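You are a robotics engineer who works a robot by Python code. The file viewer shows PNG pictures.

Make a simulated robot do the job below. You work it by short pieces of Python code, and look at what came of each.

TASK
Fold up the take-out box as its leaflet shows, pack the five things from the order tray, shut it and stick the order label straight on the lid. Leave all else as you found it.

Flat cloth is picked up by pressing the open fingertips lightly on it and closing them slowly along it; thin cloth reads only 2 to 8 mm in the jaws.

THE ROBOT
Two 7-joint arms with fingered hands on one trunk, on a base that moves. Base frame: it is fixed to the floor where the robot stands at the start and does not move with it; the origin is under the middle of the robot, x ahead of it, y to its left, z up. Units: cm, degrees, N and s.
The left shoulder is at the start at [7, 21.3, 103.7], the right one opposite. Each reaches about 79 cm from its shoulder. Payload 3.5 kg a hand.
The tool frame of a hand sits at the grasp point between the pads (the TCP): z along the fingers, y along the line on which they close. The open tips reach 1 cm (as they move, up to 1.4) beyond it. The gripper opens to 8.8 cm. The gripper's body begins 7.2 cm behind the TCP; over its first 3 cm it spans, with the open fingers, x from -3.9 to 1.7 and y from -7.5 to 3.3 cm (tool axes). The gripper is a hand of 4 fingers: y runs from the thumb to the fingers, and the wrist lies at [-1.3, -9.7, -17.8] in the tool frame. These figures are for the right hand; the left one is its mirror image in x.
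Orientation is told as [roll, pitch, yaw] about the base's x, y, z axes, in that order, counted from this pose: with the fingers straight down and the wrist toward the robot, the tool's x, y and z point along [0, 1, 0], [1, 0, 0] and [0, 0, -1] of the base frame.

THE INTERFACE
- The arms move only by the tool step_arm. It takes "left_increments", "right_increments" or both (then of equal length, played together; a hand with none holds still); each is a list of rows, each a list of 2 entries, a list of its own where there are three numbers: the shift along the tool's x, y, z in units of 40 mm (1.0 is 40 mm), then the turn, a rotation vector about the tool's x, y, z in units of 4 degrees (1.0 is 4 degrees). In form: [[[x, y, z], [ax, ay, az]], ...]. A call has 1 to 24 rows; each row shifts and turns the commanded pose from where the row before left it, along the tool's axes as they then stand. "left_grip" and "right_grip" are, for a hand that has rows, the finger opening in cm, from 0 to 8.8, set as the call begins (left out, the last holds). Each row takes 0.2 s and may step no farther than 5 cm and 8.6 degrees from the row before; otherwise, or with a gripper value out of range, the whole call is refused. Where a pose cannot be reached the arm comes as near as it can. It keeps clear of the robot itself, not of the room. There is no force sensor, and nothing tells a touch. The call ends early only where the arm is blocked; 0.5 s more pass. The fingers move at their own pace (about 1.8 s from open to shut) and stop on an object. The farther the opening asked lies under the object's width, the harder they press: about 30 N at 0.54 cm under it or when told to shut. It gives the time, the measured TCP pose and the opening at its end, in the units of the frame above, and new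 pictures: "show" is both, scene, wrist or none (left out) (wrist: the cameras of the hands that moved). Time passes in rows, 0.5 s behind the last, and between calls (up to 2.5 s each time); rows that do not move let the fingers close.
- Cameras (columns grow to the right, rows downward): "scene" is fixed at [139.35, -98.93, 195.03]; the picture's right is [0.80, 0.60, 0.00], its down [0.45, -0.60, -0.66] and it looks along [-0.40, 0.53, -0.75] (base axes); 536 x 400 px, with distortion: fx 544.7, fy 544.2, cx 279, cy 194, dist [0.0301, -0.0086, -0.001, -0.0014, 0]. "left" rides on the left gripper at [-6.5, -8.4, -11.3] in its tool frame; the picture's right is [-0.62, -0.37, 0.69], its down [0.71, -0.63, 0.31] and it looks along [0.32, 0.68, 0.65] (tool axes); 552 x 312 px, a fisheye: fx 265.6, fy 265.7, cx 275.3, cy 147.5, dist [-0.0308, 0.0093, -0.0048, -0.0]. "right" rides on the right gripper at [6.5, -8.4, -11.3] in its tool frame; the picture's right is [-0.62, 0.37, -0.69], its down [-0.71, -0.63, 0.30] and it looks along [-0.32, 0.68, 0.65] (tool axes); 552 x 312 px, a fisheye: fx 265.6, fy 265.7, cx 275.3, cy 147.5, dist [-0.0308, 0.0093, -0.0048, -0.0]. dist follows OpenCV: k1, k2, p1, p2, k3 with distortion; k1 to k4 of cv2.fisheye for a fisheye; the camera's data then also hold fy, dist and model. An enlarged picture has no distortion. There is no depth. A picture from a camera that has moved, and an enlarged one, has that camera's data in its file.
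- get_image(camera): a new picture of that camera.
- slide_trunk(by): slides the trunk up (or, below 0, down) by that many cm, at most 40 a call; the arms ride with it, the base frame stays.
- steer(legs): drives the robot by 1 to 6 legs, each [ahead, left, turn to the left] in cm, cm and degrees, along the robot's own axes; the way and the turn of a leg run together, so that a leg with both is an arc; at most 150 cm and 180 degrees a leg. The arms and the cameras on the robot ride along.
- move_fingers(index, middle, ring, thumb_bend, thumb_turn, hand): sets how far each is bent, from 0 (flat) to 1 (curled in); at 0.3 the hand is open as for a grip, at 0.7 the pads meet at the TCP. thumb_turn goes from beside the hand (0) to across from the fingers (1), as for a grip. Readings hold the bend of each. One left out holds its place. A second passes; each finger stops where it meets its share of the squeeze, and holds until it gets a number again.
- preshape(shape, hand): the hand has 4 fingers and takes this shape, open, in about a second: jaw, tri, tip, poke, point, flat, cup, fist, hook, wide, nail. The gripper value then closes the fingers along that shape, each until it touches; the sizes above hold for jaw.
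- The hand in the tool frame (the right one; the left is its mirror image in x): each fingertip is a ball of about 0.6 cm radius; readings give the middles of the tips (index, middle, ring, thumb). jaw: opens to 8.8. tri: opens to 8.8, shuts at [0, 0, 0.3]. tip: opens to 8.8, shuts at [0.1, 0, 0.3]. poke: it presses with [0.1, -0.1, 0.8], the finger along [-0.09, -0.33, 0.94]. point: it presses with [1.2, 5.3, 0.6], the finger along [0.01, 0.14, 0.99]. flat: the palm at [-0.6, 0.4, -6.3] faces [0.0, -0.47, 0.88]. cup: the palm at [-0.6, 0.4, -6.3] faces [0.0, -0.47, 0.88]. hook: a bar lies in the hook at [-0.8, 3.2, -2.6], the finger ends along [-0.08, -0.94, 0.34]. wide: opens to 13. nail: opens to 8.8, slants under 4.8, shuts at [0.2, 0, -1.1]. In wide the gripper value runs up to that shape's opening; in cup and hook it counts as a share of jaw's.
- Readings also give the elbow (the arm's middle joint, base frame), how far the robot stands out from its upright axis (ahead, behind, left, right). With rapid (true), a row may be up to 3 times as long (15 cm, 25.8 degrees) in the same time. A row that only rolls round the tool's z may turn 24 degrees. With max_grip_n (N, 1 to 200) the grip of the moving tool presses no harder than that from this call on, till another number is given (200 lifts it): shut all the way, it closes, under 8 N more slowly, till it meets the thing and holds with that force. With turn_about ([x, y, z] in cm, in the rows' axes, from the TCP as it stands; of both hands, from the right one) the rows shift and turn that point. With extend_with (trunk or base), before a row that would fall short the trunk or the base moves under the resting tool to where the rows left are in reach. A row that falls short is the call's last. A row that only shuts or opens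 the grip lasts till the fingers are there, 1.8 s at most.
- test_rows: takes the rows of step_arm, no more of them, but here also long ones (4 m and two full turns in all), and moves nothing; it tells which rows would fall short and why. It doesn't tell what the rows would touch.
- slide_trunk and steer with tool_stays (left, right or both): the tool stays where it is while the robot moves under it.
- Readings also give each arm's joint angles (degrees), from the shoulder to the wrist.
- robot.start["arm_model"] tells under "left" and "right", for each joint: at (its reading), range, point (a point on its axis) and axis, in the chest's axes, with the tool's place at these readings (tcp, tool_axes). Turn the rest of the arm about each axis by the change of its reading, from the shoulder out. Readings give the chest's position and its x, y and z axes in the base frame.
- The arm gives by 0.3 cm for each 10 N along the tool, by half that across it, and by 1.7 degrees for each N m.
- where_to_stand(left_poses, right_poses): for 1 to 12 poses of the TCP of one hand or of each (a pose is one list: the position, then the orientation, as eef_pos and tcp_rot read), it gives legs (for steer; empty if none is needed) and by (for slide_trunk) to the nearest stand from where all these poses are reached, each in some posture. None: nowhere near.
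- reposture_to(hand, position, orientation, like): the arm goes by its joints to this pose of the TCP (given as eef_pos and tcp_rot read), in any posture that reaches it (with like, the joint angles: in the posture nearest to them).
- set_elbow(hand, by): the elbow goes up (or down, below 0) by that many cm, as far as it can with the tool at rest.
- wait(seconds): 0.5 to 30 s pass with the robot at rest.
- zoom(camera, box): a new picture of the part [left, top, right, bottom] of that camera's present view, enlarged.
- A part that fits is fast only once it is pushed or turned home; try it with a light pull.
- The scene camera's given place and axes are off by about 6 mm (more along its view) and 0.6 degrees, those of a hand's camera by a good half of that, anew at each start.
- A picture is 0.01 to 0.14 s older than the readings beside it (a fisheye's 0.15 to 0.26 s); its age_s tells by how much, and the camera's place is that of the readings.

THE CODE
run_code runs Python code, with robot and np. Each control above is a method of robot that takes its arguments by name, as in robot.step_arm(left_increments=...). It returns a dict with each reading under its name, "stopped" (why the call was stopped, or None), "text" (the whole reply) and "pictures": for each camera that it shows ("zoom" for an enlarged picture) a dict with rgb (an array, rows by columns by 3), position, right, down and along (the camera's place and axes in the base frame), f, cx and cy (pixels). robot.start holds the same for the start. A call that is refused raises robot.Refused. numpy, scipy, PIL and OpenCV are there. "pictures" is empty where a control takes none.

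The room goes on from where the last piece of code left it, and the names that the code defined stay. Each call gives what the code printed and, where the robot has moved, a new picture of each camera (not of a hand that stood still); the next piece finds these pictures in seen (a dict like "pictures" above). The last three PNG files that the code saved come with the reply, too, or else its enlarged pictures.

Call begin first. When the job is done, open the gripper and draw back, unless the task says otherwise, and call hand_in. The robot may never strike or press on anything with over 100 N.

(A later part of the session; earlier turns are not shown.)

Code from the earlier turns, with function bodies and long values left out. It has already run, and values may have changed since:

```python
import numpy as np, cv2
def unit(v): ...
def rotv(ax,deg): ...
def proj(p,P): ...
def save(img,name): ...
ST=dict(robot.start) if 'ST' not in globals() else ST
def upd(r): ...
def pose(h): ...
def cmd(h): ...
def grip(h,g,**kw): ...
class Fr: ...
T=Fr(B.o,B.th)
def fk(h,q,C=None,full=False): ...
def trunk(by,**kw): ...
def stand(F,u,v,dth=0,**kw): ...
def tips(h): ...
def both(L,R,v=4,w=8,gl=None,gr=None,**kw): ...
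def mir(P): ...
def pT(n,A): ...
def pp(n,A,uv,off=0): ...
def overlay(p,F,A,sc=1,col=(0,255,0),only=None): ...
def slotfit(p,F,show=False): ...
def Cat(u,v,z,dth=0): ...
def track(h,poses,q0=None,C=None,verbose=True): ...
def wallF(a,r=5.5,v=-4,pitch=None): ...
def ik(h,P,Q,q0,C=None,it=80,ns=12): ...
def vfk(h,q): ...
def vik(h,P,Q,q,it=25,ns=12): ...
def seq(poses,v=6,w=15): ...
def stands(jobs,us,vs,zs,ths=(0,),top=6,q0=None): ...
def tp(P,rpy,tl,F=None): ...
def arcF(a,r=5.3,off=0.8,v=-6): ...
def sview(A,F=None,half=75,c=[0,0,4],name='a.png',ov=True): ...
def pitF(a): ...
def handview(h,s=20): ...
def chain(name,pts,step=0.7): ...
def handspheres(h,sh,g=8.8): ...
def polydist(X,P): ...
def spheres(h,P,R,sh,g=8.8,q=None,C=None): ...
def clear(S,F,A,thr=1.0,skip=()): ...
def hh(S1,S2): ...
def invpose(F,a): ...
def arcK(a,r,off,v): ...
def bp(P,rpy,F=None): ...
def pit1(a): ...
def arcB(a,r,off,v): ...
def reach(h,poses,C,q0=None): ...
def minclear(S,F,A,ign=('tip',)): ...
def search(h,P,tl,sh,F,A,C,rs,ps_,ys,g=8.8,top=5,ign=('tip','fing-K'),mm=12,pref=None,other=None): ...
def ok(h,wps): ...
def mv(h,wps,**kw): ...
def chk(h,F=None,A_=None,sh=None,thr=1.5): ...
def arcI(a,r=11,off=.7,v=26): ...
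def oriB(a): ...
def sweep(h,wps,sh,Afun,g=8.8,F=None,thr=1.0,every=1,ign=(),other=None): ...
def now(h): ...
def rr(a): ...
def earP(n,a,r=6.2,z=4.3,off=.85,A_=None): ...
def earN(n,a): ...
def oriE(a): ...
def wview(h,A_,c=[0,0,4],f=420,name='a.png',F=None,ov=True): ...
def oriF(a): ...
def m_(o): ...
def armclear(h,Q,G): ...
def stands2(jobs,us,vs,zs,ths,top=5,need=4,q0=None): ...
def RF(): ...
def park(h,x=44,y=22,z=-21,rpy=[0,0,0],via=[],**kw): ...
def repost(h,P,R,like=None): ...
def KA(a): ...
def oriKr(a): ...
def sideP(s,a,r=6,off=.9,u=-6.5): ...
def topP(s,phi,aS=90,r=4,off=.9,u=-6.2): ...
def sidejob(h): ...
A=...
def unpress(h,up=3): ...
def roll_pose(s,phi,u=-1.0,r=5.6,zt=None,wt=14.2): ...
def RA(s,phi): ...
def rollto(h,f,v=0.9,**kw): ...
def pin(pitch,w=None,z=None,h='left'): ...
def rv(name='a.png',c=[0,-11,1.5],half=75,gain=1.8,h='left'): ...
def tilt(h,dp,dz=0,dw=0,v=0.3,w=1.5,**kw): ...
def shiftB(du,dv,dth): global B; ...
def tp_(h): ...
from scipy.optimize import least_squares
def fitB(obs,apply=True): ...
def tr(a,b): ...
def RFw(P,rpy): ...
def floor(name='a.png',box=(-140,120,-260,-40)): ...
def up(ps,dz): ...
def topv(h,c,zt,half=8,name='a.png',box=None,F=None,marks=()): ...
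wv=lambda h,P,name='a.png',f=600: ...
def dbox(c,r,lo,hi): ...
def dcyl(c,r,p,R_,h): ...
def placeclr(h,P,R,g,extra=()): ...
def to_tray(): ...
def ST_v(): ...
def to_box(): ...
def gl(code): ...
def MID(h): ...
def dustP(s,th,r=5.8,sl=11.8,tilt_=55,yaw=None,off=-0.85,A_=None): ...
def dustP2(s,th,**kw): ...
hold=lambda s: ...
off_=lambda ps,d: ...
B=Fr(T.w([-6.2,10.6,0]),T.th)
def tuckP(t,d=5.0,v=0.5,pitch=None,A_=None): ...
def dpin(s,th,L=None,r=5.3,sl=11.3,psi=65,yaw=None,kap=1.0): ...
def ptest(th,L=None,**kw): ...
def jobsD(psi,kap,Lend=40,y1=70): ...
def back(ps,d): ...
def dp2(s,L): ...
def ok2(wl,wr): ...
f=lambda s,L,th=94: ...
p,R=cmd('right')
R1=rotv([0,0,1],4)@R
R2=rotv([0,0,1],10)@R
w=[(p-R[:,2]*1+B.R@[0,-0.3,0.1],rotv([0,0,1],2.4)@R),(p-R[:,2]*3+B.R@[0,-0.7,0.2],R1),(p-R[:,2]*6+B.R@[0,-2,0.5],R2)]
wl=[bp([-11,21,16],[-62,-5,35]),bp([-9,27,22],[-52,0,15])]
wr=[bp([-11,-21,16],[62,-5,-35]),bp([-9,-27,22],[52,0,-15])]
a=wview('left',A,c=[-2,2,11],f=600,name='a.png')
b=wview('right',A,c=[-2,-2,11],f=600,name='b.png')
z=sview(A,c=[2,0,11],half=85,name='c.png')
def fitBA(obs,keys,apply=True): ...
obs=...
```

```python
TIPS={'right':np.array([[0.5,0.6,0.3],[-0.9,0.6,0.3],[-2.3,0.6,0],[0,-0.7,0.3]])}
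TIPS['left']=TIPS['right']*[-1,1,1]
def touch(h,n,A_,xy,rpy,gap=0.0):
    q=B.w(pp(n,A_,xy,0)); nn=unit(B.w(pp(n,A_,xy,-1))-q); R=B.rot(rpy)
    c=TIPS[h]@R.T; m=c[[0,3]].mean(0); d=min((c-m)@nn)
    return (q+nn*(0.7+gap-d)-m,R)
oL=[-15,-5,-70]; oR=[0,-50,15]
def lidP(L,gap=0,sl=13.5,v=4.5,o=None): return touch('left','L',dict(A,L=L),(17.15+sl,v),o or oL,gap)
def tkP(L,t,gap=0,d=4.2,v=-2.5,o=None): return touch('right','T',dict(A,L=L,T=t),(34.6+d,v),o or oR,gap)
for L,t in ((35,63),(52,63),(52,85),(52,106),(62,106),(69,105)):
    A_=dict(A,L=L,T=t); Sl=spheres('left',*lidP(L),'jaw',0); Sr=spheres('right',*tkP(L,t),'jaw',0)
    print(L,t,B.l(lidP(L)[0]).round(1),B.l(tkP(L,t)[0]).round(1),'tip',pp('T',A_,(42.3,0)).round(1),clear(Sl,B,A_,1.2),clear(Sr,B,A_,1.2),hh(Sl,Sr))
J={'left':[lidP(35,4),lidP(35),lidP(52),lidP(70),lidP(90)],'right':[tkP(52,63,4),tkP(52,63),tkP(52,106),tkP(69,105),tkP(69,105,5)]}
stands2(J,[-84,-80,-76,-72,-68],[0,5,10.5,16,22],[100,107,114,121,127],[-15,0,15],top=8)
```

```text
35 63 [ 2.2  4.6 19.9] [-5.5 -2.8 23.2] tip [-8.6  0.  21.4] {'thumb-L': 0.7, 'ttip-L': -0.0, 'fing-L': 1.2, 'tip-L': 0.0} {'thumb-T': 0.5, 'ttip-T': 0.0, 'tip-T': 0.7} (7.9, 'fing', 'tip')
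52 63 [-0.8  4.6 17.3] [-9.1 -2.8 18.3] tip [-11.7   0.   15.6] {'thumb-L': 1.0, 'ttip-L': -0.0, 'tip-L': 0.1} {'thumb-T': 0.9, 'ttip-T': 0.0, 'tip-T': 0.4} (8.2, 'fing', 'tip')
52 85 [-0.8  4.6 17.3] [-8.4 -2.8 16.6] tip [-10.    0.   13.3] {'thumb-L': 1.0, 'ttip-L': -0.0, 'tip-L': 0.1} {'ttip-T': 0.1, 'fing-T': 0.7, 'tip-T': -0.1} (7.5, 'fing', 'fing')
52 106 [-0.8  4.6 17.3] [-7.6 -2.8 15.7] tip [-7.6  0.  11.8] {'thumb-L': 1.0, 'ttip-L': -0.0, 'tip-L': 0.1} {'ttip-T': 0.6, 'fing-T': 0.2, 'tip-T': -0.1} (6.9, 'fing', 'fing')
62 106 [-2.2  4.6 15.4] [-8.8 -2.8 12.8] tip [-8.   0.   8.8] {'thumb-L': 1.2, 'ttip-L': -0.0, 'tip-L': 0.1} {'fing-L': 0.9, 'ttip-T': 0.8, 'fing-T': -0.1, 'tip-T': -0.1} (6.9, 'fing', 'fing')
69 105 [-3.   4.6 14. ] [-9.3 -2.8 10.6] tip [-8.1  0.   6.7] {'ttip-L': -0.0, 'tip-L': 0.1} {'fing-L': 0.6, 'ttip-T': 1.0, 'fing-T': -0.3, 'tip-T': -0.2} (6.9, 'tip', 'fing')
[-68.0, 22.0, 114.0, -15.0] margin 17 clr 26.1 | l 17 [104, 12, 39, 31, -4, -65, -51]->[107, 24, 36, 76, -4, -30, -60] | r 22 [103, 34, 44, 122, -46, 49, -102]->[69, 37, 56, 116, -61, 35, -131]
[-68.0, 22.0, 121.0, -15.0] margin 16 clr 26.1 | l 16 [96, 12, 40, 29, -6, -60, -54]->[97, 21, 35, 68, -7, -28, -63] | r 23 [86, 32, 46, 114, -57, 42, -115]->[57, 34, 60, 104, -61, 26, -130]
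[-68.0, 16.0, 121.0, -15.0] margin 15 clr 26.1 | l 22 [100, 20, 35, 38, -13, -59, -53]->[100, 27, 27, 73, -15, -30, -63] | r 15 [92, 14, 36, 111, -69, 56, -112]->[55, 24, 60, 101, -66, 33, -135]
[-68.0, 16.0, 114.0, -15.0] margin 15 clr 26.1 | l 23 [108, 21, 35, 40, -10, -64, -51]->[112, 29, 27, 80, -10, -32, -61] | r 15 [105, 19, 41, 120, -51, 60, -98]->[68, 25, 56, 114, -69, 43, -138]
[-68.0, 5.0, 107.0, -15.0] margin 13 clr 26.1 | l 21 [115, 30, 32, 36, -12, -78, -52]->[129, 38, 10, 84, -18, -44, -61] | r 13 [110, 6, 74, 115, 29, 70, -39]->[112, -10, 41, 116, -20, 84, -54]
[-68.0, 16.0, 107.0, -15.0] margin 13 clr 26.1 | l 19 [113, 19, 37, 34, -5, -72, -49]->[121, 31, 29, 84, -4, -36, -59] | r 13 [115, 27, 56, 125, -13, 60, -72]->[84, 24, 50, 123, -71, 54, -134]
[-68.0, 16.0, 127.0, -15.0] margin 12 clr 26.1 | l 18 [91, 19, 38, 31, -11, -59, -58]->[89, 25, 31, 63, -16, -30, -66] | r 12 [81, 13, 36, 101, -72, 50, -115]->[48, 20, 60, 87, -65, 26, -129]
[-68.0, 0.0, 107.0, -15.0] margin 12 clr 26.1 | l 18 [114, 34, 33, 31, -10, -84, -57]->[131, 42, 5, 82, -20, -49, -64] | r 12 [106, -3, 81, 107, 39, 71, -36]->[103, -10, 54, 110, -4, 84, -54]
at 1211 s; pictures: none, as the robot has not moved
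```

```python
def oRf(L,t,yaw=15): return [0,np.interp(L+t,[115,158,174],[-45,-64,-70]),yaw]
for oL_ in ([0,-10,-60],[0,-5,-45],[-10,-5,-35]):
  for yr in (15,30):
    print('==',oL_,yr)
    for L,t in ((35,63),(52,106),(69,105)):
        A_=dict(A,L=L,T=t); Sl=spheres('left',*lidP(L,o=oL_),'jaw',0); Sr=spheres('right',*tkP(L,t,o=oRf(L,t,yr)),'jaw',0)
        print(L,t,clear(Sl,B,A_,1.0),clear(Sr,B,A_,1.0),hh(Sl,Sr))
    tk=lambda L,t,g=0: tkP(L,t,g,o=oRf(L,t,yr)); li=lambda L,g=0: lidP(L,g,o=oL_)
    J={'left':[li(35,4),li(35),li(52),li(70),li(90)],'right':[tk(52,63,4),tk(52,63),tk(52,106),tk(69,105),tk(69,105,5)]}
    stands2(J,[-84,-80,-76,-72,-68],[0,5,10.5,16,22],[100,107,114,121],[-15,0,15],top=3)
```

```text
== [0, -10, -60] 15
35 63 {'thumb-L': 0.2, 'ttip-L': -0.0, 'tip-L': 0.2, 'thumb-T': 0.7} {'thumb-T': 0.6, 'ttip-T': 0.0, 'tip-T': 0.7} (7.2, 'fing', 'fing')
52 106 {'thumb-L': 0.6, 'ttip-L': -0.0, 'tip-L': 0.2} {'ttip-T': 0.3, 'fing-T': 0.5, 'tip-T': -0.1} (7.4, 'fing', 'tip')
69 105 {'thumb-L': 1.0, 'ttip-L': 0.0, 'tip-L': 0.2} {'ttip-T': 0.6, 'fing-T': 0.3, 'tip-T': -0.1} (7.5, 'tip', 'fing')
[-72.0, 22.0, 100.0, -15.0] margin 19 clr 30.3 | l 19 [120, 9, 35, 33, 7, -55, -51]->[125, 28, 45, 87, 17, -15, -60] | r 21 [122, 36, 68, 115, 17, 37, -54]->[72, 37, 68, 116, -63, 28, -134]
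[-68.0, 22.0, 100.0, -15.0] margin 18 clr 27.9 | l 32 [129, 17, 44, 56, 20, -42, -59]->[124, 34, 54, 98, 26, -7, -62] | r 18 [124, 41, 70, 124, 22, 41, -51]->[64, 41, 74, 126, -64, 26, -145]
[-72.0, 22.0, 107.0, -15.0] margin 17 clr 31.7 | l 26 [118, 14, 39, 46, 9, -43, -57]->[116, 29, 45, 87, 13, -8, -65] | r 17 [117, 34, 56, 116, -2, 43, -65]->[62, 34, 69, 106, -66, 19, -134]
== [0, -10, -60] 30
35 63 {'thumb-L': 0.2, 'ttip-L': -0.0, 'tip-L': 0.2, 'thumb-T': 0.7} {'thumb-T': 0.6, 'ttip-T': 0.0, 'tip-T': 0.6} (7.2, 'fing', 'fing')
52 106 {'thumb-L': 0.6, 'ttip-L': -0.0, 'tip-L': 0.2} {'ttip-T': 0.8, 'fing-T': 0.5, 'tip-T': -0.1} (7.8, 'tip', 'tip')
69 105 {'thumb-L': 1.0, 'ttip-L': 0.0, 'tip-L': 0.2} {'fing-T': 0.2, 'tip-T': -0.1} (8.0, 'tip', 'tip')
[-72.0, 10.5, 100.0, -15.0] margin 27 clr 24.7 | l 27 [128, 24, 30, 47, 4, -56, -57]->[134, 43, 34, 94, 14, -21, -69] | r 28 [118, 24, 71, 107, 10, 29, -59]->[76, 25, 67, 110, -56, 25, -125]
[-72.0, 16.0, 107.0, -15.0] margin 26 clr 27.7 | l 31 [122, 22, 34, 53, 5, -43, -58]->[120, 37, 39, 92, 10, -11, -68] | r 26 [115, 30, 56, 110, -10, 28, -70]->[66, 31, 67, 103, -57, 10, -123]
[-72.0, 22.0, 107.0, -15.0] margin 26 clr 29.1 | l 26 [118, 14, 39, 46, 9, -43, -57]->[116, 29, 45, 87, 13, -8, -65] | r 27 [118, 37, 49, 110, -15, 20, -72]->[68, 40, 65, 103, -56, 4, -117]
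== [0, -5, -45] 15
35 63 {'thumb-L': 0.1, 'ttip-L': -0.0, 'tip-L': 0.4, 'thumb-T': 0.5} {'thumb-T': 0.6, 'ttip-T': 0.0, 'tip-T': 0.7} (7.0, 'cam', 'fing')
52 106 {'thumb-L': 0.6, 'ttip-L': 0.0, 'tip-L': 0.3} {'ttip-T': 0.3, 'fing-T': 0.5, 'tip-T': -0.1} (7.6, 'tip', 'tip')
69 105 {'ttip-L': 0.0, 'tip-L': 0.2} {'ttip-T': 0.6, 'fing-T': 0.3, 'tip-T': -0.1} (7.6, 'tip', 'tip')
[-72.0, 22.0, 100.0, -15.0] margin 20 clr 30.3 | l 20 [124, 4, 31, 35, 19, -50, -43]->[127, 24, 48, 88, 30, -8, -46] | r 21 [122, 36, 68, 115, 17, 37, -54]->[72, 37, 68, 116, -63, 28, -134]
[-68.0, 22.0, 100.0, -15.0] margin 18 clr 27.9 | l 32 [131, 12, 43, 55, 32, -37, -50]->[127, 28, 54, 98, 37, -1, -44] | r 18 [124, 41, 70, 124, 22, 41, -51]->[64, 41, 74, 126, -64, 26, -145]
[-72.0, 22.0, 107.0, -15.0] margin 17 clr 31.7 | l 27 [121, 9, 39, 47, 24, -36, -50]->[117, 25, 49, 89, 28, 0, -50] | r 17 [117, 34, 56, 116, -2, 43, -65]->[62, 34, 69, 106, -66, 19, -134]
== [0, -5, -45] 30
35 63 {'thumb-L': 0.1, 'ttip-L': -0.0, 'tip-L': 0.4, 'thumb-T': 0.5} {'thumb-T': 0.6, 'ttip-T': 0.0, 'tip-T': 0.6} (7.7, 'cam', 'fing')
52 106 {'thumb-L': 0.6, 'ttip-L': 0.0, 'tip-L': 0.3} {'ttip-T': 0.8, 'fing-T': 0.5, 'tip-T': -0.1} (8.0, 'tip', 'tip')
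69 105 {'ttip-L': 0.0, 'tip-L': 0.2} {'fing-T': 0.2, 'tip-T': -0.1} (8.1, 'tip', 'tip')
[-72.0, 10.5, 100.0, -15.0] margin 28 clr 24.7 | l 29 [132, 21, 32, 51, 22, -47, -55]->[132, 42, 43, 97, 31, -10, -59] | r 28 [118, 24, 71, 107, 10, 29, -59]->[76, 25, 67, 110, -56, 25, -125]
[-72.0, 22.0, 107.0, -15.0] margin 27 clr 29.1 | l 27 [121, 9, 39, 47, 24, -36, -50]->[117, 25, 49, 89, 28, 0, -50] | r 27 [118, 37, 49, 110, -15, 20, -72]->[68, 40, 65, 103, -56, 4, -117]
[-72.0, 16.0, 107.0, -15.0] margin 26 clr 27.7 | l 32 [125, 18, 37, 56, 22, -35, -53]->[120, 35, 46, 95, 26, 0, -56] | r 26 [115, 30, 56, 110, -10, 28, -70]->[66, 31, 67, 103, -57, 10, -123]
== [-10, -5, -35] 15
35 63 {'thumb-L': 0.2, 'ttip-L': 0.0, 'tip-L': 0.6, 'thumb-T': 0.6} {'thumb-T': 0.6, 'ttip-T': 0.0, 'tip-T': 0.7} (6.9, 'cam', 'fing')
52 106 {'thumb-L': 0.6, 'ttip-L': 0.0, 'tip-L': 0.5} {'ttip-T': 0.3, 'fing-T': 0.5, 'tip-T': -0.1} (7.8, 'tip', 'tip')
69 105 {'ttip-L': 0.0, 'tip-L': 0.4} {'ttip-T': 0.6, 'fing-T': 0.3, 'tip-T': -0.1} (7.8, 'tip', 'tip')
[-72.0, 22.0, 100.0, -15.0] margin 20 clr 30.3 | l 20 [123, 6, 33, 36, 19, -50, -32]->[125, 26, 49, 88, 30, -8, -35] | r 21 [122, 36, 68, 115, 17, 37, -54]->[72, 37, 68, 116, -63, 28, -134]
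[-68.0, 22.0, 100.0, -15.0] margin 18 clr 27.9 | l 32 [130, 14, 45, 56, 32, -37, -39]->[126, 31, 55, 99, 36, -1, -34] | r 18 [124, 41, 70, 124, 22, 41, -51]->[64, 41, 74, 126, -64, 26, -145]
[-72.0, 22.0, 107.0, -15.0] margin 17 clr 31.7 | l 27 [120, 12, 41, 47, 24, -36, -39]->[116, 28, 50, 89, 26, 0, -40] | r 17 [117, 34, 56, 116, -2, 43, -65]->[62, 34, 69, 106, -66, 19, -134]
== [-10, -5, -35] 30
35 63 {'thumb-L': 0.2, 'ttip-L': 0.0, 'tip-L': 0.6, 'thumb-T': 0.6} {'thumb-T': 0.6, 'ttip-T': 0.0, 'tip-T': 0.6} (7.6, 'cam', 'fing')
52 106 {'thumb-L': 0.6, 'ttip-L': 0.0, 'tip-L': 0.5} {'ttip-T': 0.8, 'fing-T': 0.5, 'tip-T': -0.1} (8.2, 'tip', 'tip')
69 105 {'ttip-L': 0.0, 'tip-L': 0.4} {'fing-T': 0.2, 'tip-T': -0.1} (8.3, 'tip', 'tip')
[-72.0, 10.5, 100.0, -15.0] margin 28 clr 24.7 | l 29 [130, 22, 33, 50, 22, -48, -44]->[131, 45, 45, 96, 31, -10, -48] | r 28 [118, 24, 71, 107, 10, 29, -59]->[76, 25, 67, 110, -56, 25, -125]
[-72.0, 22.0, 107.0, -15.0] margin 27 clr 29.1 | l 27 [120, 12, 41, 47, 24, -36, -39]->[116, 28, 50, 89, 26, 0, -40] | r 27 [118, 37, 49, 110, -15, 20, -72]->[68, 40, 65, 103, -56, 4, -117]
[-72.0, 16.0, 107.0, -15.0] margin 26 clr 27.7 | l 32 [124, 20, 39, 55, 22, -35, -42]->[119, 37, 47, 94, 25, -1, -45] | r 26 [115, 30, 56, 110, -10, 28, -70]->[66, 31, 67, 103, -57, 10, -123]
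at 1211 s; pictures: none, as the robot has not moved
```

```python
wl=[RFw([50,30,9],[-35,-10,-10])]; wr=[RFw([46,-24,6],[35,-25,10])]
print(B.l(wl[0][0]),B.l(wr[0][0]),ok2(wl,wr)[:200])
sweep('left',wl,'jaw',A,g=2.4,thr=3); sweep('right',wr,'jaw',A,g=2.4,thr=3)
```

```text
[-11.94  31.1   30.19] [-16.22 -22.88  27.19] every row is in reach
left fingertips at the last pose, as now bent (base frame): [[44.5, 28.5, 108.8], [44.7, 29.6, 108.0], [44.8, 31.0, 107.5], [41.1, 29.0, 108.0]]
right fingertips at the last pose
0 [168, 25, -28, 86, -57, -40, 13] 0.0 {}
0 [168, 8, -45, 116, -76, -9, -6] 0.0 {}
at 1211 s; pictures: scene
```

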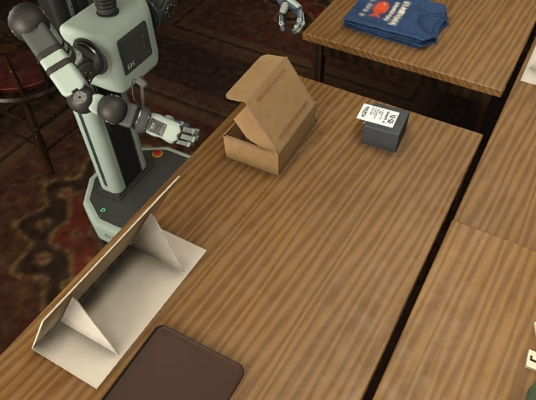

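```python
def jsweep(h,q1,sh='jaw',g=2.4,A_=None,n=9,thr=4):
    q0=np.array(ST[h+'_joint angles'])
    for t in np.linspace(0,1,n):
        q=q0+(q1-q0)*t; P,R=fk(h,q)[:2]; print('  %.2f'%t,T.l(P).round(0),clear(spheres(h,P,R,sh,g,q),B,A_ or A,thr))
QT={}
for h,w in (('left',wl),('right',wr)):
    q,e=ik(h,*w[0],np.array([130,60,70,95,45,-20,-20.]),ns=20); QT[h]=q; print(h,q.round(),e); jsweep(h,q)
```

```text
left [149.  66.  65.  85.  61. -38. -50.] 2.947102866612866e-06
  0.00 [-14.  37.  22.] {}
  0.12 [-13.  36.  22.] {}
  0.25 [-13.  35.  22.] {}
  0.38 [-12.  35.  23.] {}
  0.50 [-12.  36.  24.] {}
  0.62 [-13.  36.  26.] {}
  0.75 [-14.  38.  27.] {}
  0.88 [-16.  39.  29.] {}
  1.00 [-19.  41.  30.] {}
right [129.  84.  90. 119.  49. -17. -40.] 3.956158478978791e-05
  0.00 [-15. -16.  22.] {}
  0.12 [-15. -11.  19.] {}
  0.25 [-15.  -7.  17.] {}
  0.38 [-16.  -3.  18.] {'fing-T': 2.7, 'tip-T': 3.0, 'fing-Dr': 2.6, 'tip-Dr': 2.6}
  0.50 [-17.  -2.  19.] {'fing-T': 0.4, 'tip-T': 0.9, 'fing-Dr': 3.1, 'tip-Dr': 3.1}
  0.62 [-18.  -2.  21.] {'fing-T': 1.1, 'tip-T': 1.2}
  0.75 [-19.  -4.  24.] {'tip-T': 3.9}
  0.88 [-20.  -8.  26.] {}
  1.00 [-22. -13.  27.] {}
at 1211 s; pictures: none, as the robot has not moved
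```

```python
repost('left',*wl[0],like=QT['left'])
trunk(3.3)
stand(T,-72,12,-15)
wr=[RFw([46,-24,6],[35,-25,10])]
q,e=ik('right',*wr[0],QT['right'],ns=20); QT['right']=q; print(q.round(),e); jsweep('right',q)
```

```text
[] None
left pos [42.59, 29.1, 108.52] rot [-34.9, -9.9, -0.5] open 2.31 err [0. 0. 0.] [0. 0. 0.] J [149, 66, 65, 85, 62, -38, -50] t 1214.3
[] None [-1.58, -8.81, 102.49]
[] None [-5.73, -8.2, -6.1] [-71.95  11.7 ]
[127.  84.  92. 118.  49. -17. -40.] 5.084230100920186e-07
  0.00 [-28. -28.  25.] {}
  0.12 [-26. -23.  22.] {}
  0.25 [-25. -19.  20.] {}
  0.38 [-25. -15.  21.] {}
  0.50 [-26. -13.  22.] {}
  0.62 [-27. -13.  25.] {}
  0.75 [-28. -15.  27.] {}
  0.88 [-31. -19.  29.] {}
  1.00 [-34. -23.  30.] {}
at 1218 s; pictures: scene, right, left
```

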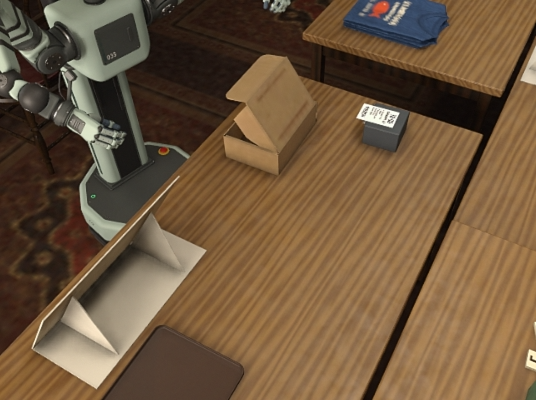

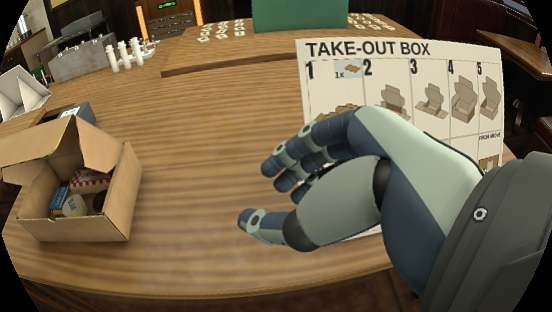

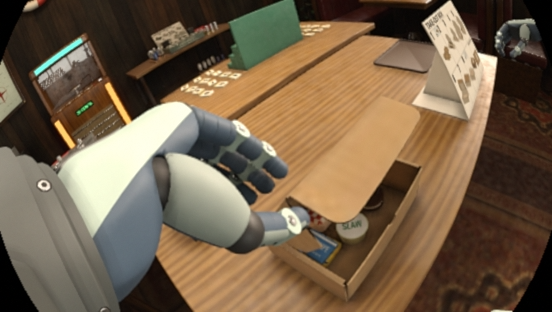

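```python
repost('right',*wr[0],like=QT['right'])
both([cmd('left')],[cmd('right')],gl=0,gr=0)
oL=[-12,-8,-60]
tk=lambda L,t,g=0,d=4.2: tkP(L,t,g,d=d,v=-1.5,o=oRf(L,t,30))
li=lambda L,g=0,sl=13.5: lidP(L,g,sl=sl,v=3,o=oL)
wl=[up(li(35,2),9),li(35,2)]
wr=[off_(tk(52,63,5),[-6,-4,0])]
print(B.l(wl[0][0]),B.l(wr[0][0]))
print(ok('left',wl),ok('right',wr))
sweep('left',wl,'jaw',A,g=0,thr=2.5); sweep('right',wr,'jaw',A,g=0,thr=2.5)
print(tips('left'))
```

```text
[] None
right pos [37.42, -36.95, 108.75] rot [35.2, -24.9, 4.0] open 2.47 err [0. 0. 0.] [0. 0. 0.] J [136, 84, 83, 119, 49, -18, -40] t 1221.2
left pos [47.24, 16.58, 111.78] rot [-35.1, -9.8, -15.9] open 0.02 err [-0.04 -0.03  0.02] [0. 0. 0.] J [148, 66, 67, 85, 62, -38, -50] t 1226.3
right pos [37.42, -36.95, 108.78] rot [35.1, -24.8, 4.1] open 0.02 err [0.   0.   0.03] [-0.1  0.1  0.1] J [136, 84, 83, 119, 49, -18, -40] t 1226.3
[ 3.88  3.14 30.1 ] [-17.12  -5.8   22.8 ]
True True
0 [114, 12, 38, 6, 0, -86, -43] 0.5 {}
1 [111, 19, 23, 22, -44, -67, -11] 0.0 {'ttip-L': 2.1, 'tip-L': 2.3}
0 [112, 39, 79, 125, 14, 35, -64] 0.0 {}
[[ 46.97  16.1  111.9 ]
 [ 47.47  17.17 111.09]
 [ 48.28  18.23 110.54]
 [ 47.54  16.54 111.82]]
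at 1226 s; pictures: scene, right, left
```

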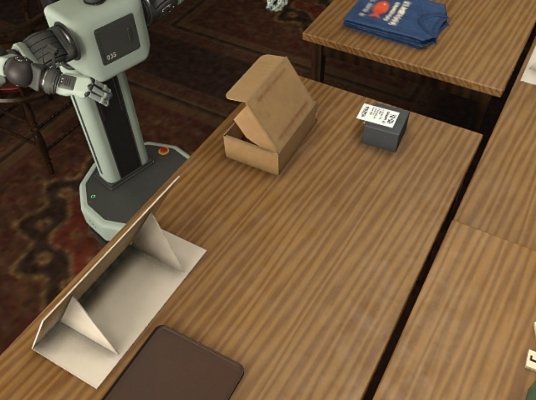

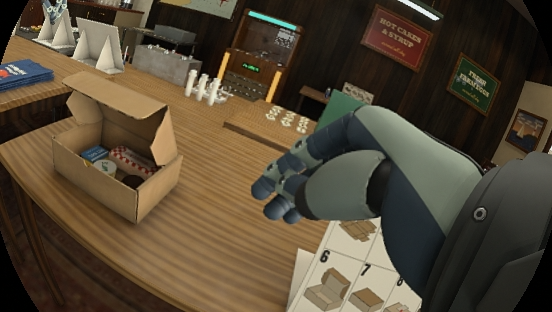

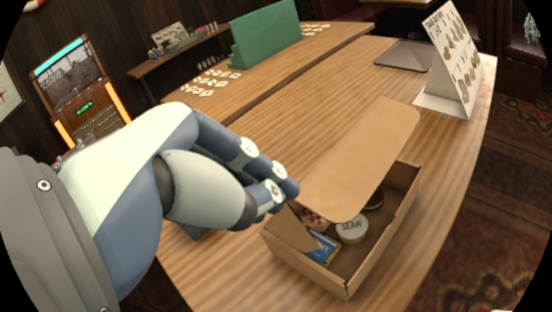

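```python
for h in ('left','right'):
    p,R=pose(h); print(h,((tips(h)-p)@R).round(2).tolist())
wl=[bp([-1,19,27],[-22,-8,-45]),off_(li(35,2),[-0.5,7,2]),li(35,2)]
sweep('left',wl,'jaw',A,g=0,thr=2.5)
mv('left',wl,v=3,w=6)
mv('right',wr,v=3,w=6)
z=sview(A,c=[0,0,11],half=85); wview('left',A,c=[-3,0,13],f=450,name='b.png'); wview('right',A,c=[-6,0,13],f=450,name='c.png')
```

```text
left [[-0.52, -0.11, 0.19], [0.91, -0.06, 0.2], [2.29, 0.33, 0.0], [0.04, 0.3, -0.01]]
right [[0.45, -0.05, 0.05], [-0.85, -0.44, -0.09], [-2.34, 0.21, 0.05], [-0.18, 1.33, -0.53]]
0 [137, 44, 42, 54, 41, -64, -72] 0.0 {}
1 [123, 29, 40, 40, 19, -69, -68] 0.0 {}
2 [119, 23, 42, 40, 13, -63, -60] 0.0 {'ttip-L': 2.1, 'tip-L': 2.3}
left pos [62.96, 4.48, 99.47] rot [-12.1, -7.8, -50.2] open 0.02 err [0.07 0.06 0.04] [ 0.1  0.2 -0. ] J [117, 22, 51, 34, 34, -63, -78] t 1229.6
right pos [43.81, -7.91, 101.28] rot [-0.3, -44.9, 39.6] open 0.02 err [0.09 0.06 0.15] [-0.2 -0.1 -0.4] J [116, 38, 76, 126, 14, 36, -62] t 1232.3
at 1232 s; pictures: scene, right, left, a.png, b.png, c.png
```

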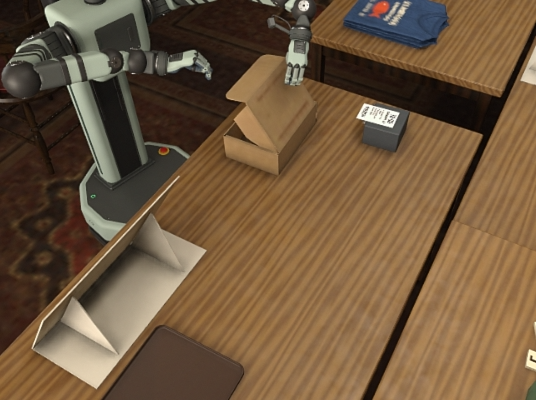

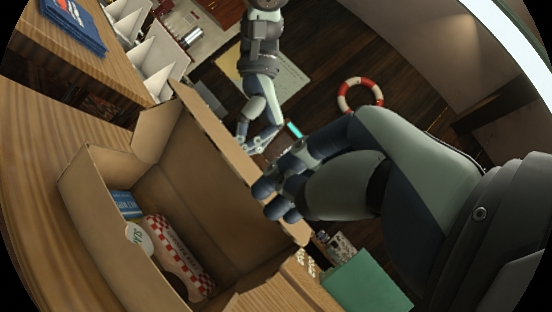

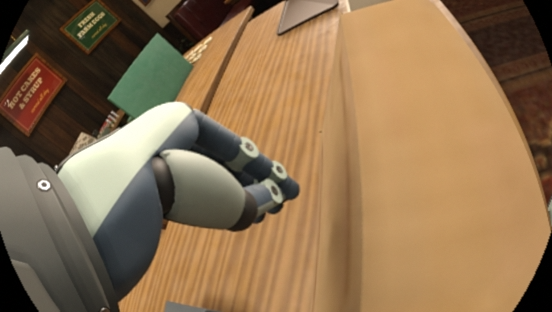

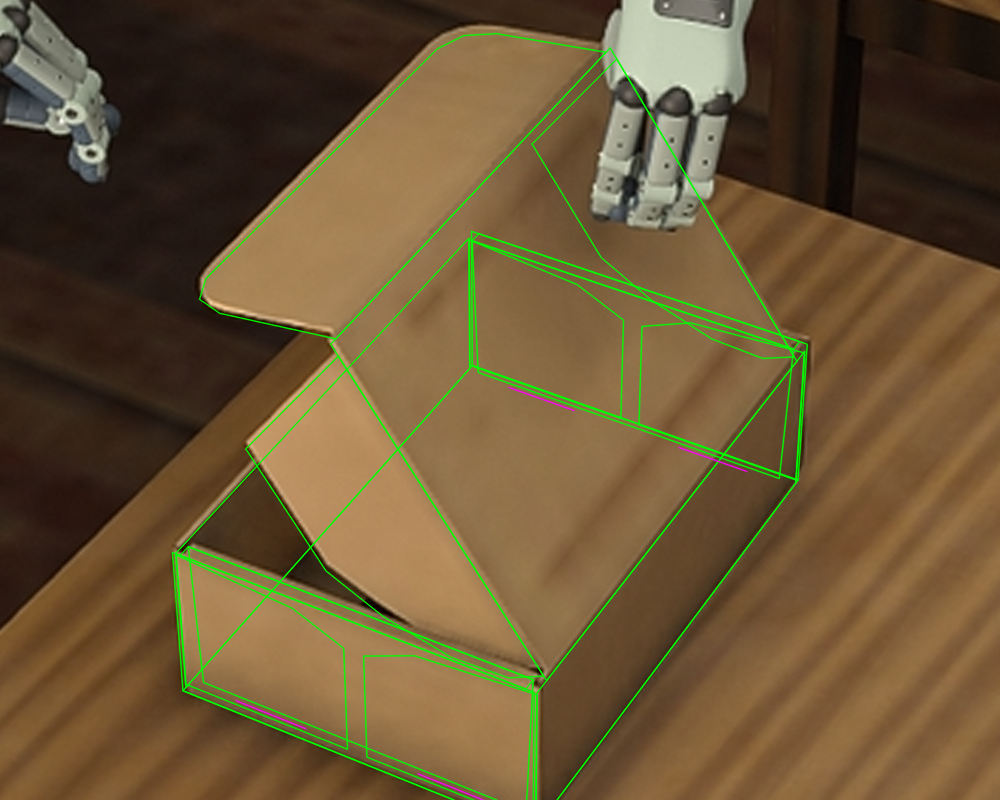

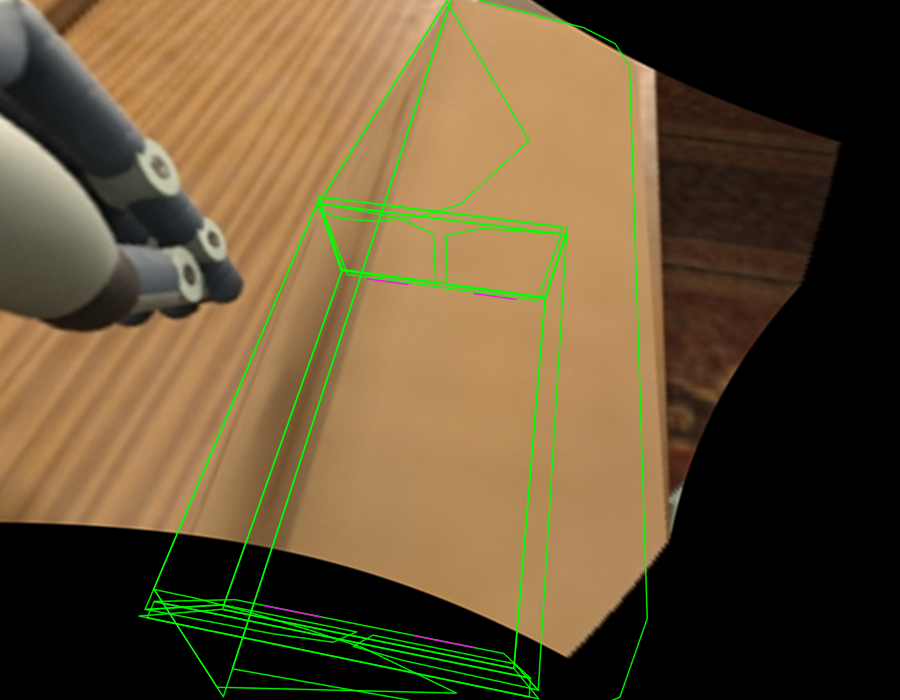

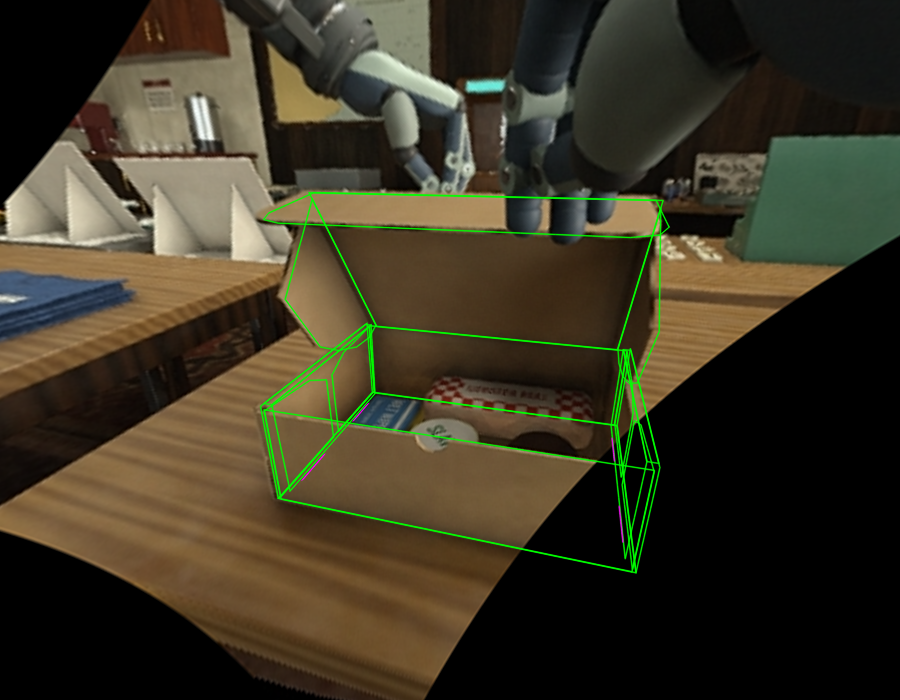

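```python
both([cmd('left')],[cmd('right')],gl=2,gr=2)
both([cmd('left')],[cmd('right')],gl=0.5,gr=0.5); upd(robot.wait(seconds=0.5))
for h in ('left','right'):
    p,R=pose(h); TIPS[h]=((tips(h)-p)@R); print(h,TIPS[h].round(2).tolist(),ST[h+'_opening'])
w=[li(35,0.5)]+[li(L) for L in (37,40,43,46,49,52)]
mv('left',w,v=0.5,w=3)
A.update(L=52,T=64)
z=sview(A,c=[0,0,11],half=85); wview('right',A,c=[-6,0,13],f=450,name='c.png')
```

```text
left pos [62.75, 4.5, 99.47] rot [-12.1, -7.9, -50.2] open 2.04 err [-0.14  0.08  0.04] [ 0.   0.1 -0. ] J [117, 22, 52, 35, 35, -62, -78] t 1238.0
right pos [43.77, -7.92, 101.32] rot [-0.1, -45.0, 39.6] open 0.93 err [0.05 0.05 0.19] [-0.1 -0.  -0.3] J [116, 38, 76, 126, 14, 36, -62] t 1238.0
left pos [62.75, 4.52, 99.47] rot [-12.1, -7.9, -50.2] open 0.71 err [-0.14  0.1   0.04] [ 0.   0.1 -0. ] J [117, 22, 52, 35, 35, -62, -78] t 1239.2
right pos [43.77, -7.92, 101.31] rot [-0.1, -44.8, 39.5] open 0.36 err [0.05 0.05 0.18] [-0.2  0.1 -0.4] J [116, 38, 76, 126, 14, 36, -62] t 1239.2
left [[-0.46, 0.81, 0.28], [0.87, 0.82, 0.35], [2.27, 0.93, 0.04], [0.07, -0.83, 0.18]] 0.43
right [[0.69, 0.22, 0.18], [-0.93, -0.24, -0.24], [-2.29, 0.88, -0.02], [-0.03, 0.77, -0.37]] 0.33
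left pos [58.05, 3.7, 95.78] rot [-12.1, -7.9, -50.2] open 0.39 err [-0.15  0.1   0.09] [ 0.   0.1 -0. ] J [120, 38, 61, 67, 38, -42, -77] t 1243.3
at 1243 s; pictures: scene, right, left, a.png, c.png
```

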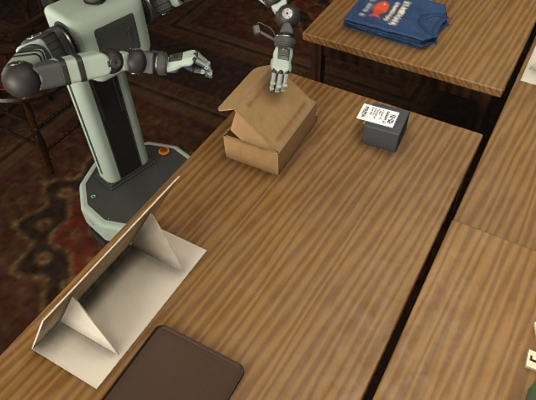

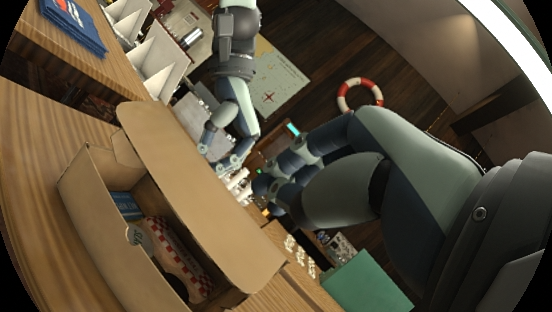

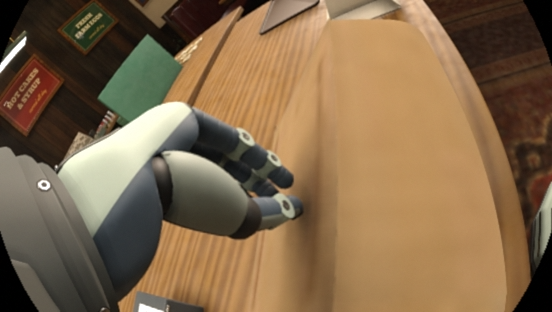

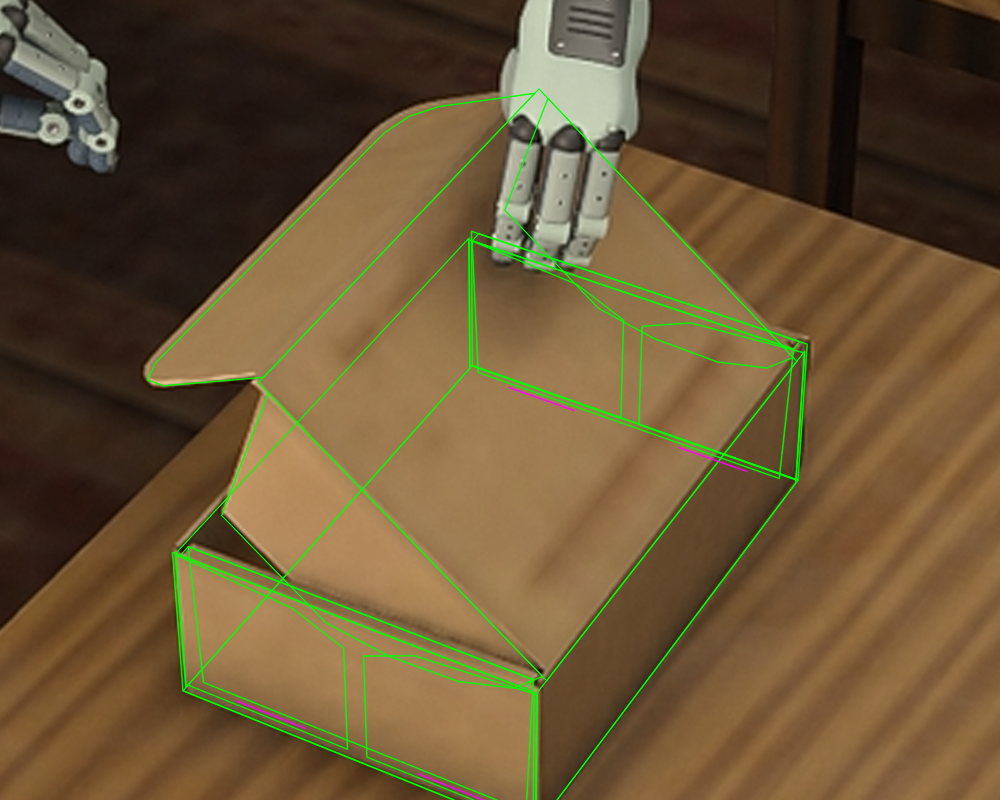

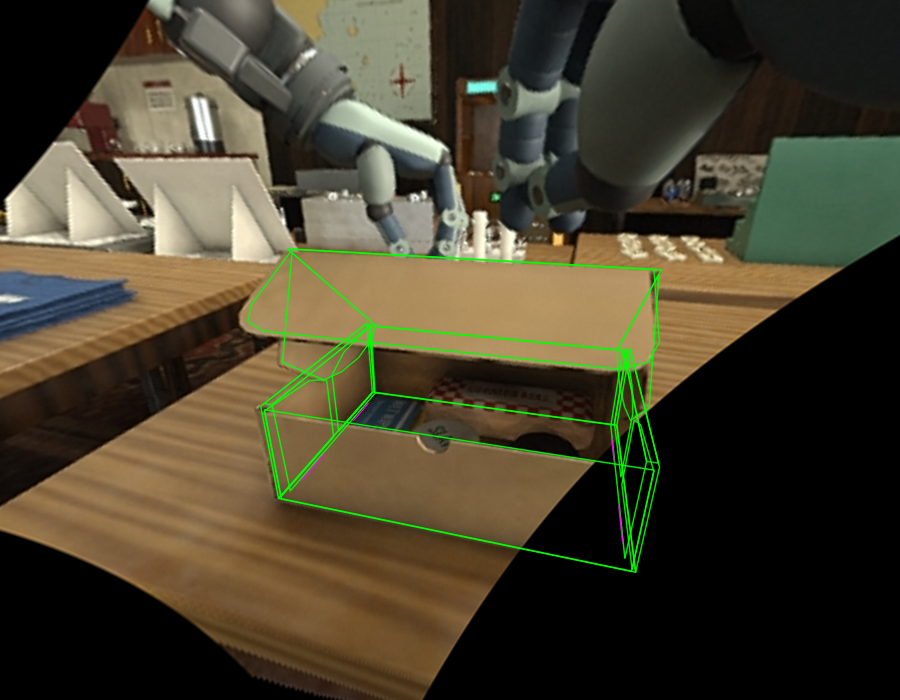

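```python
grip('right',5); upd(robot.wait(seconds=1.0))
p,R=pose('right'); print(((tips('right')-p)@R).round(2).tolist(),ST['right_opening'])
grip('right',0.5); upd(robot.wait(seconds=1.0))
h='right'; p,R=pose(h); TIPS[h]=((tips(h)-p)@R); print(h,TIPS[h].round(2).tolist(),ST[h+'_opening'])
```

```text
right pos [43.77, -7.91, 101.32] rot [-0.1, -45.0, 39.6] open 4.92 err [0.05 0.06 0.19] [-0.1 -0.  -0.3] J [116, 38, 76, 126, 14, 36, -62] t 1244.7
[[0.5, 3.08, 0.29], [-1.04, 3.1, 0.44], [-2.33, 3.09, 0.06], [-0.06, -3.11, 0.31]] 4.9
right pos [43.77, -7.9, 101.32] rot [0.0, -44.9, 39.6] open 0.45 err [0.05 0.07 0.19] [-0.1  0.1 -0.2] J [116, 38, 76, 126, 14, 36, -62] t 1247.2
right [[0.5, 0.75, 0.32], [-0.92, 0.77, 0.37], [-2.22, 0.83, 0.02], [-0.05, -0.93, 0.2]] 0.41
at 1248 s; pictures: scene
```

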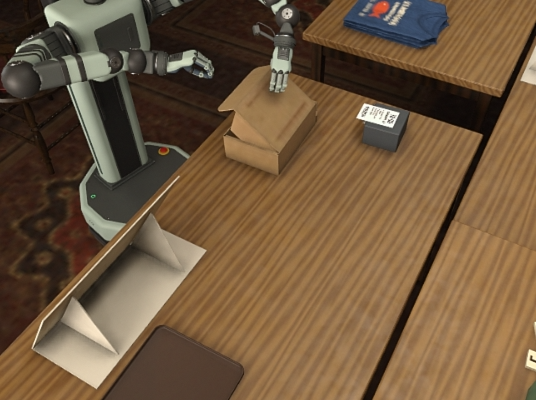

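```python
tk=lambda L,t,g=0,d=4.2: tkP(L,t,g,d=d,v=0,o=oRf(L,t,22))
w0=[tk(52,64,3),tk(52,64,0.5)]
w1=[tk(52,t) for t in (66,70,75,80,85)]
w2=[tk(52,t) for t in (90,95,100,106)]+[tk(L,106) for L in (56,60,64,69)]
print(ok('right',w0+w1+w2))
sweep('right',w0,'jaw',A,g=0.5,thr=1.5,other=now('left'))
mv('right',w0,v=1.5,w=4)
mv('right',w1,v=0.4,w=2)
A.update(T=85)
z=sview(A,c=[0,0,11],half=85); wview('right',A,c=[-6,0,13],f=350,name='c.png')
```

```text
True
0 [111, 19, 76, 109, 16, 46, -58] 0.0 {}
1 [108, 18, 73, 107, 10, 46, -63] 0.0 {'thumb-T': 1.5, 'ttip-T': 0.4, 'tip-T': 0.8}
right pos [50.7, -1.16, 96.86] rot [-0.4, -45.3, 31.9] open 0.41 err [ 0.13 -0.   -0.11] [-0.3 -0.  -0.2] J [108, 18, 74, 107, 11, 46, -62] t 1250.3
right pos [51.57, -1.12, 95.01] rot [-0.5, -54.7, 32.1] open 0.57 err [ 0.21 -0.09 -0.04] [-0.3 -0.1 -0.1] J [105, 15, 60, 105, -24, 50, -82] t 1252.6
at 1253 s; pictures: scene, right, a.png, c.png
```

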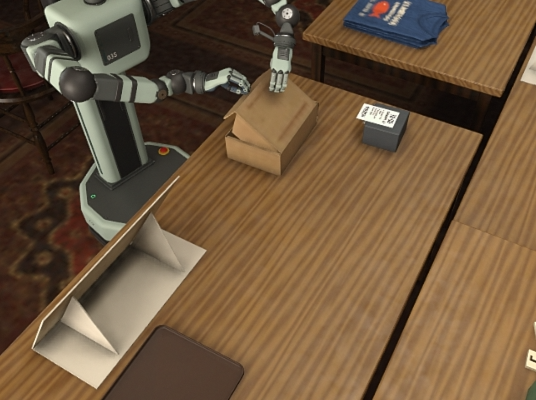

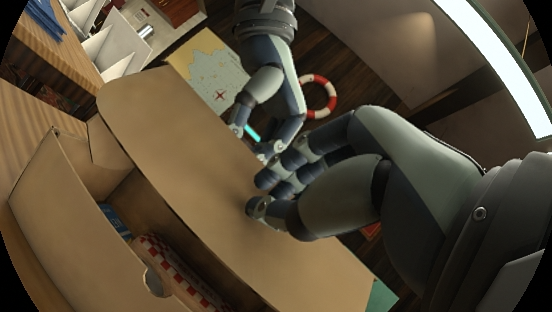

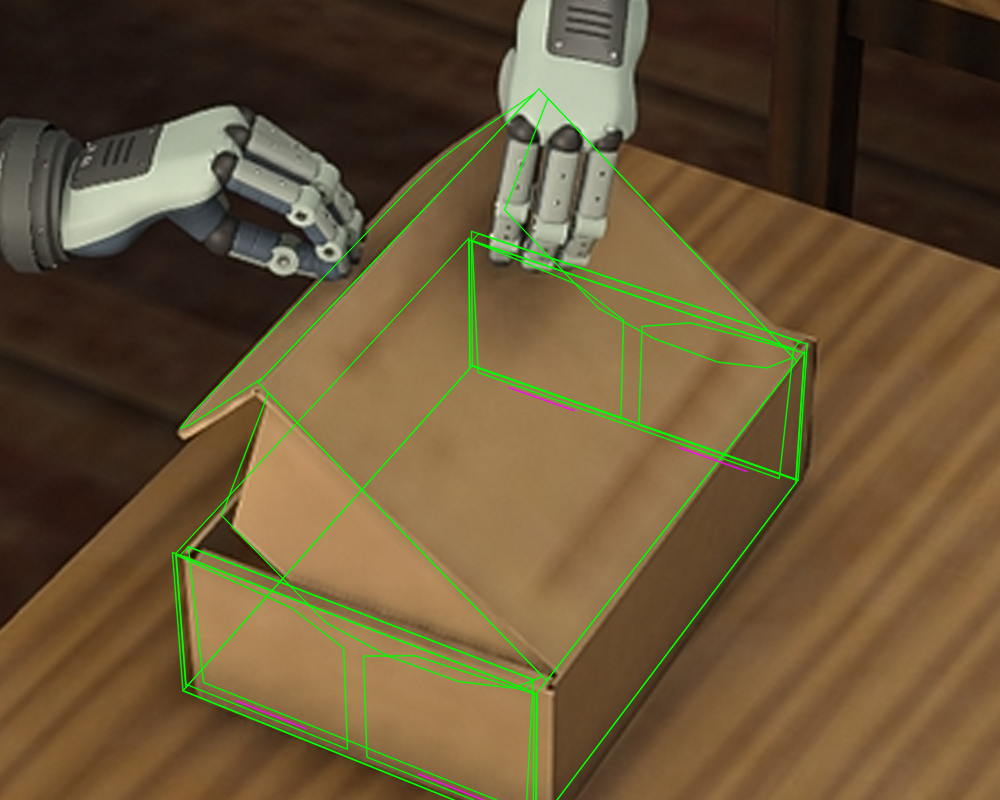

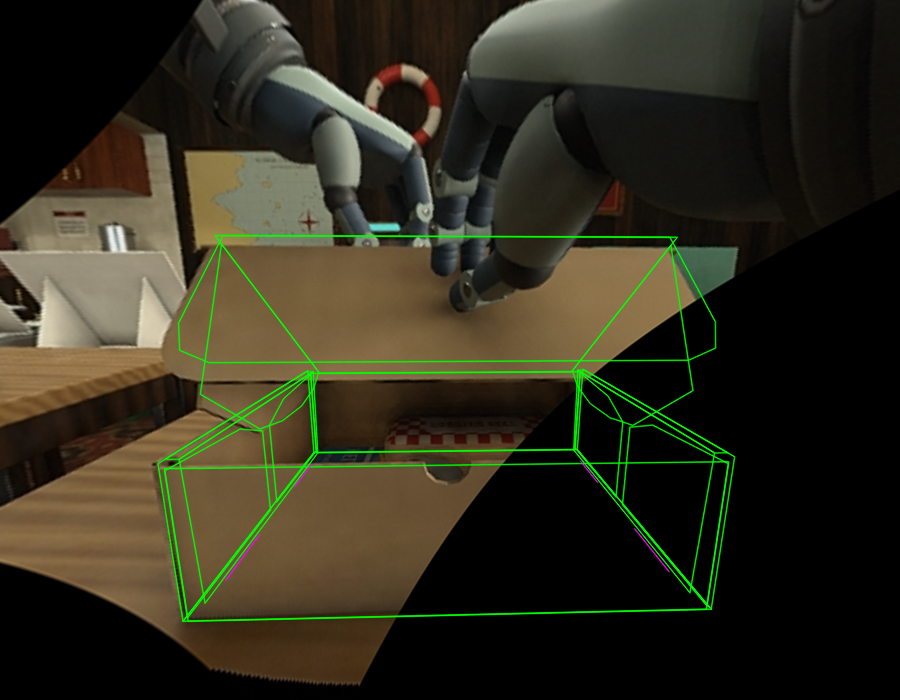

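```python
c=wview('right',A,c=[-6,0,13],f=350,name='c.png')
# scene camera shows a steady offset of about (0,-6) px against the hand cameras here
obs=[(z,(182,440),('T',(41.7,-11.2))),(z,(257,396),('L',(34.6,-12.2))),(z,(234,533),('Dr',(31.3,-19.7))),(z,(553,693),(9.1,-13.3,8.3)),(z,(188,565),(-9.1,-13.3,8.3)),(z,(815,347),(9.1,13.3,8.3))]
fitBA(obs,['L','T'])
save(overlay(z,B,A),'a.png'); save(overlay(c,B,A),'c.png')
print(chk('left',thr=2),chk('right',thr=2))
def stopP(gap,z_=6.0,v=-1,o=[0,-12,-90]): return touch('left','K',A,(9+z_,v),o,gap)
for o in ([0,-12,-90],[-12,-12,-80],[-15,-20,-75],[-20,-25,-70]):
    ps=stopP(0,o=o); q,e=ik('left',*ps,np.array(ST['left_joint angles']),ns=10)
    print(o,B.l(ps[0]).round(1),q.round(),round(e,2),clear(spheres('left',*ps,'jaw',0.4,q),B,A,1.0))
```

```text
[ 0.5   0.07  1.06 54.91 81.07] res cm [-0.05  0.04  0.22  0.05 -0.03  0.06  0.04  0.16 -0.21 -0.23  0.03 -0.1 ]
B [-5.54 10.58  0.  ] 2.09
{'thumb-L': 1.1, 'ttip-L': 0.2, 'fing-L': 1.9, 'tip-L': 0.6} {'fing-L': 1.5, 'tip-L': 1.4, 'thumb-T': 1.5, 'ttip-T': 0.3, 'fing-T': 1.1, 'tip-T': 0.2}
[0, -12, -90] [10.2 -1.   6.2] [ 89.  11.  50.   6.  -0. -74. -87.] 5.42 {'thumb-K': 0.1, 'ttip-K': 0.3, 'fing-K': -0.3, 'tip-K': -0.2, 'fing-L': -0.2, 'tip-L': 0.8, 'fore-L': 0.4, 'thumb-L': 0.2, 'cam-L': 1.0, 'fore-T': 0.7, 'fore-Dl': 0.7}
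[-12, -12, -80] [10.1 -0.9  6.2] [ 88.  11.  52.   6.  -0. -76. -74.] 6.36 {'thumb-K': 0.1, 'ttip-K': 0.1, 'fing-K': 0.2, 'tip-K': -0.1, 'fore-L': 0.4, 'thumb-L': 0.2, 'fing-L': 0.3, 'tip-L': 0.9, 'fore-T': 0.7, 'fore-Dl': 0.6}
[-15, -20, -75] [10.  -0.9  6.2] [ 86.  13.  61.   6.  -0. -74. -74.] 5.54 {'thumb-K': -0.2, 'ttip-K': -0.1, 'fing-K': 0.2, 'tip-K': -0.1, 'fing-L': 0.4, 'tip-L': 0.7, 'fore-L': 0.8, 'thumb-L': -0.1, 'cam-L': 0.5, 'fore-Dl': 0.9}
[-20, -25, -70] [ 9.9 -0.9  6.1] [ 84.  15.  68.   6.  -0. -73. -73.] 5.28 {'thumb-K': -0.3, 'ttip-K': -0.2, 'fing-K': 0.4, 'tip-K': -0.1, 'thumb-L': -0.3, 'cam-L': -0.4, 'fing-L': 0.5, 'tip-L': 0.7, 'cam-Dl': -0.1}
at 1253 s; pictures: a.png, c.png
```

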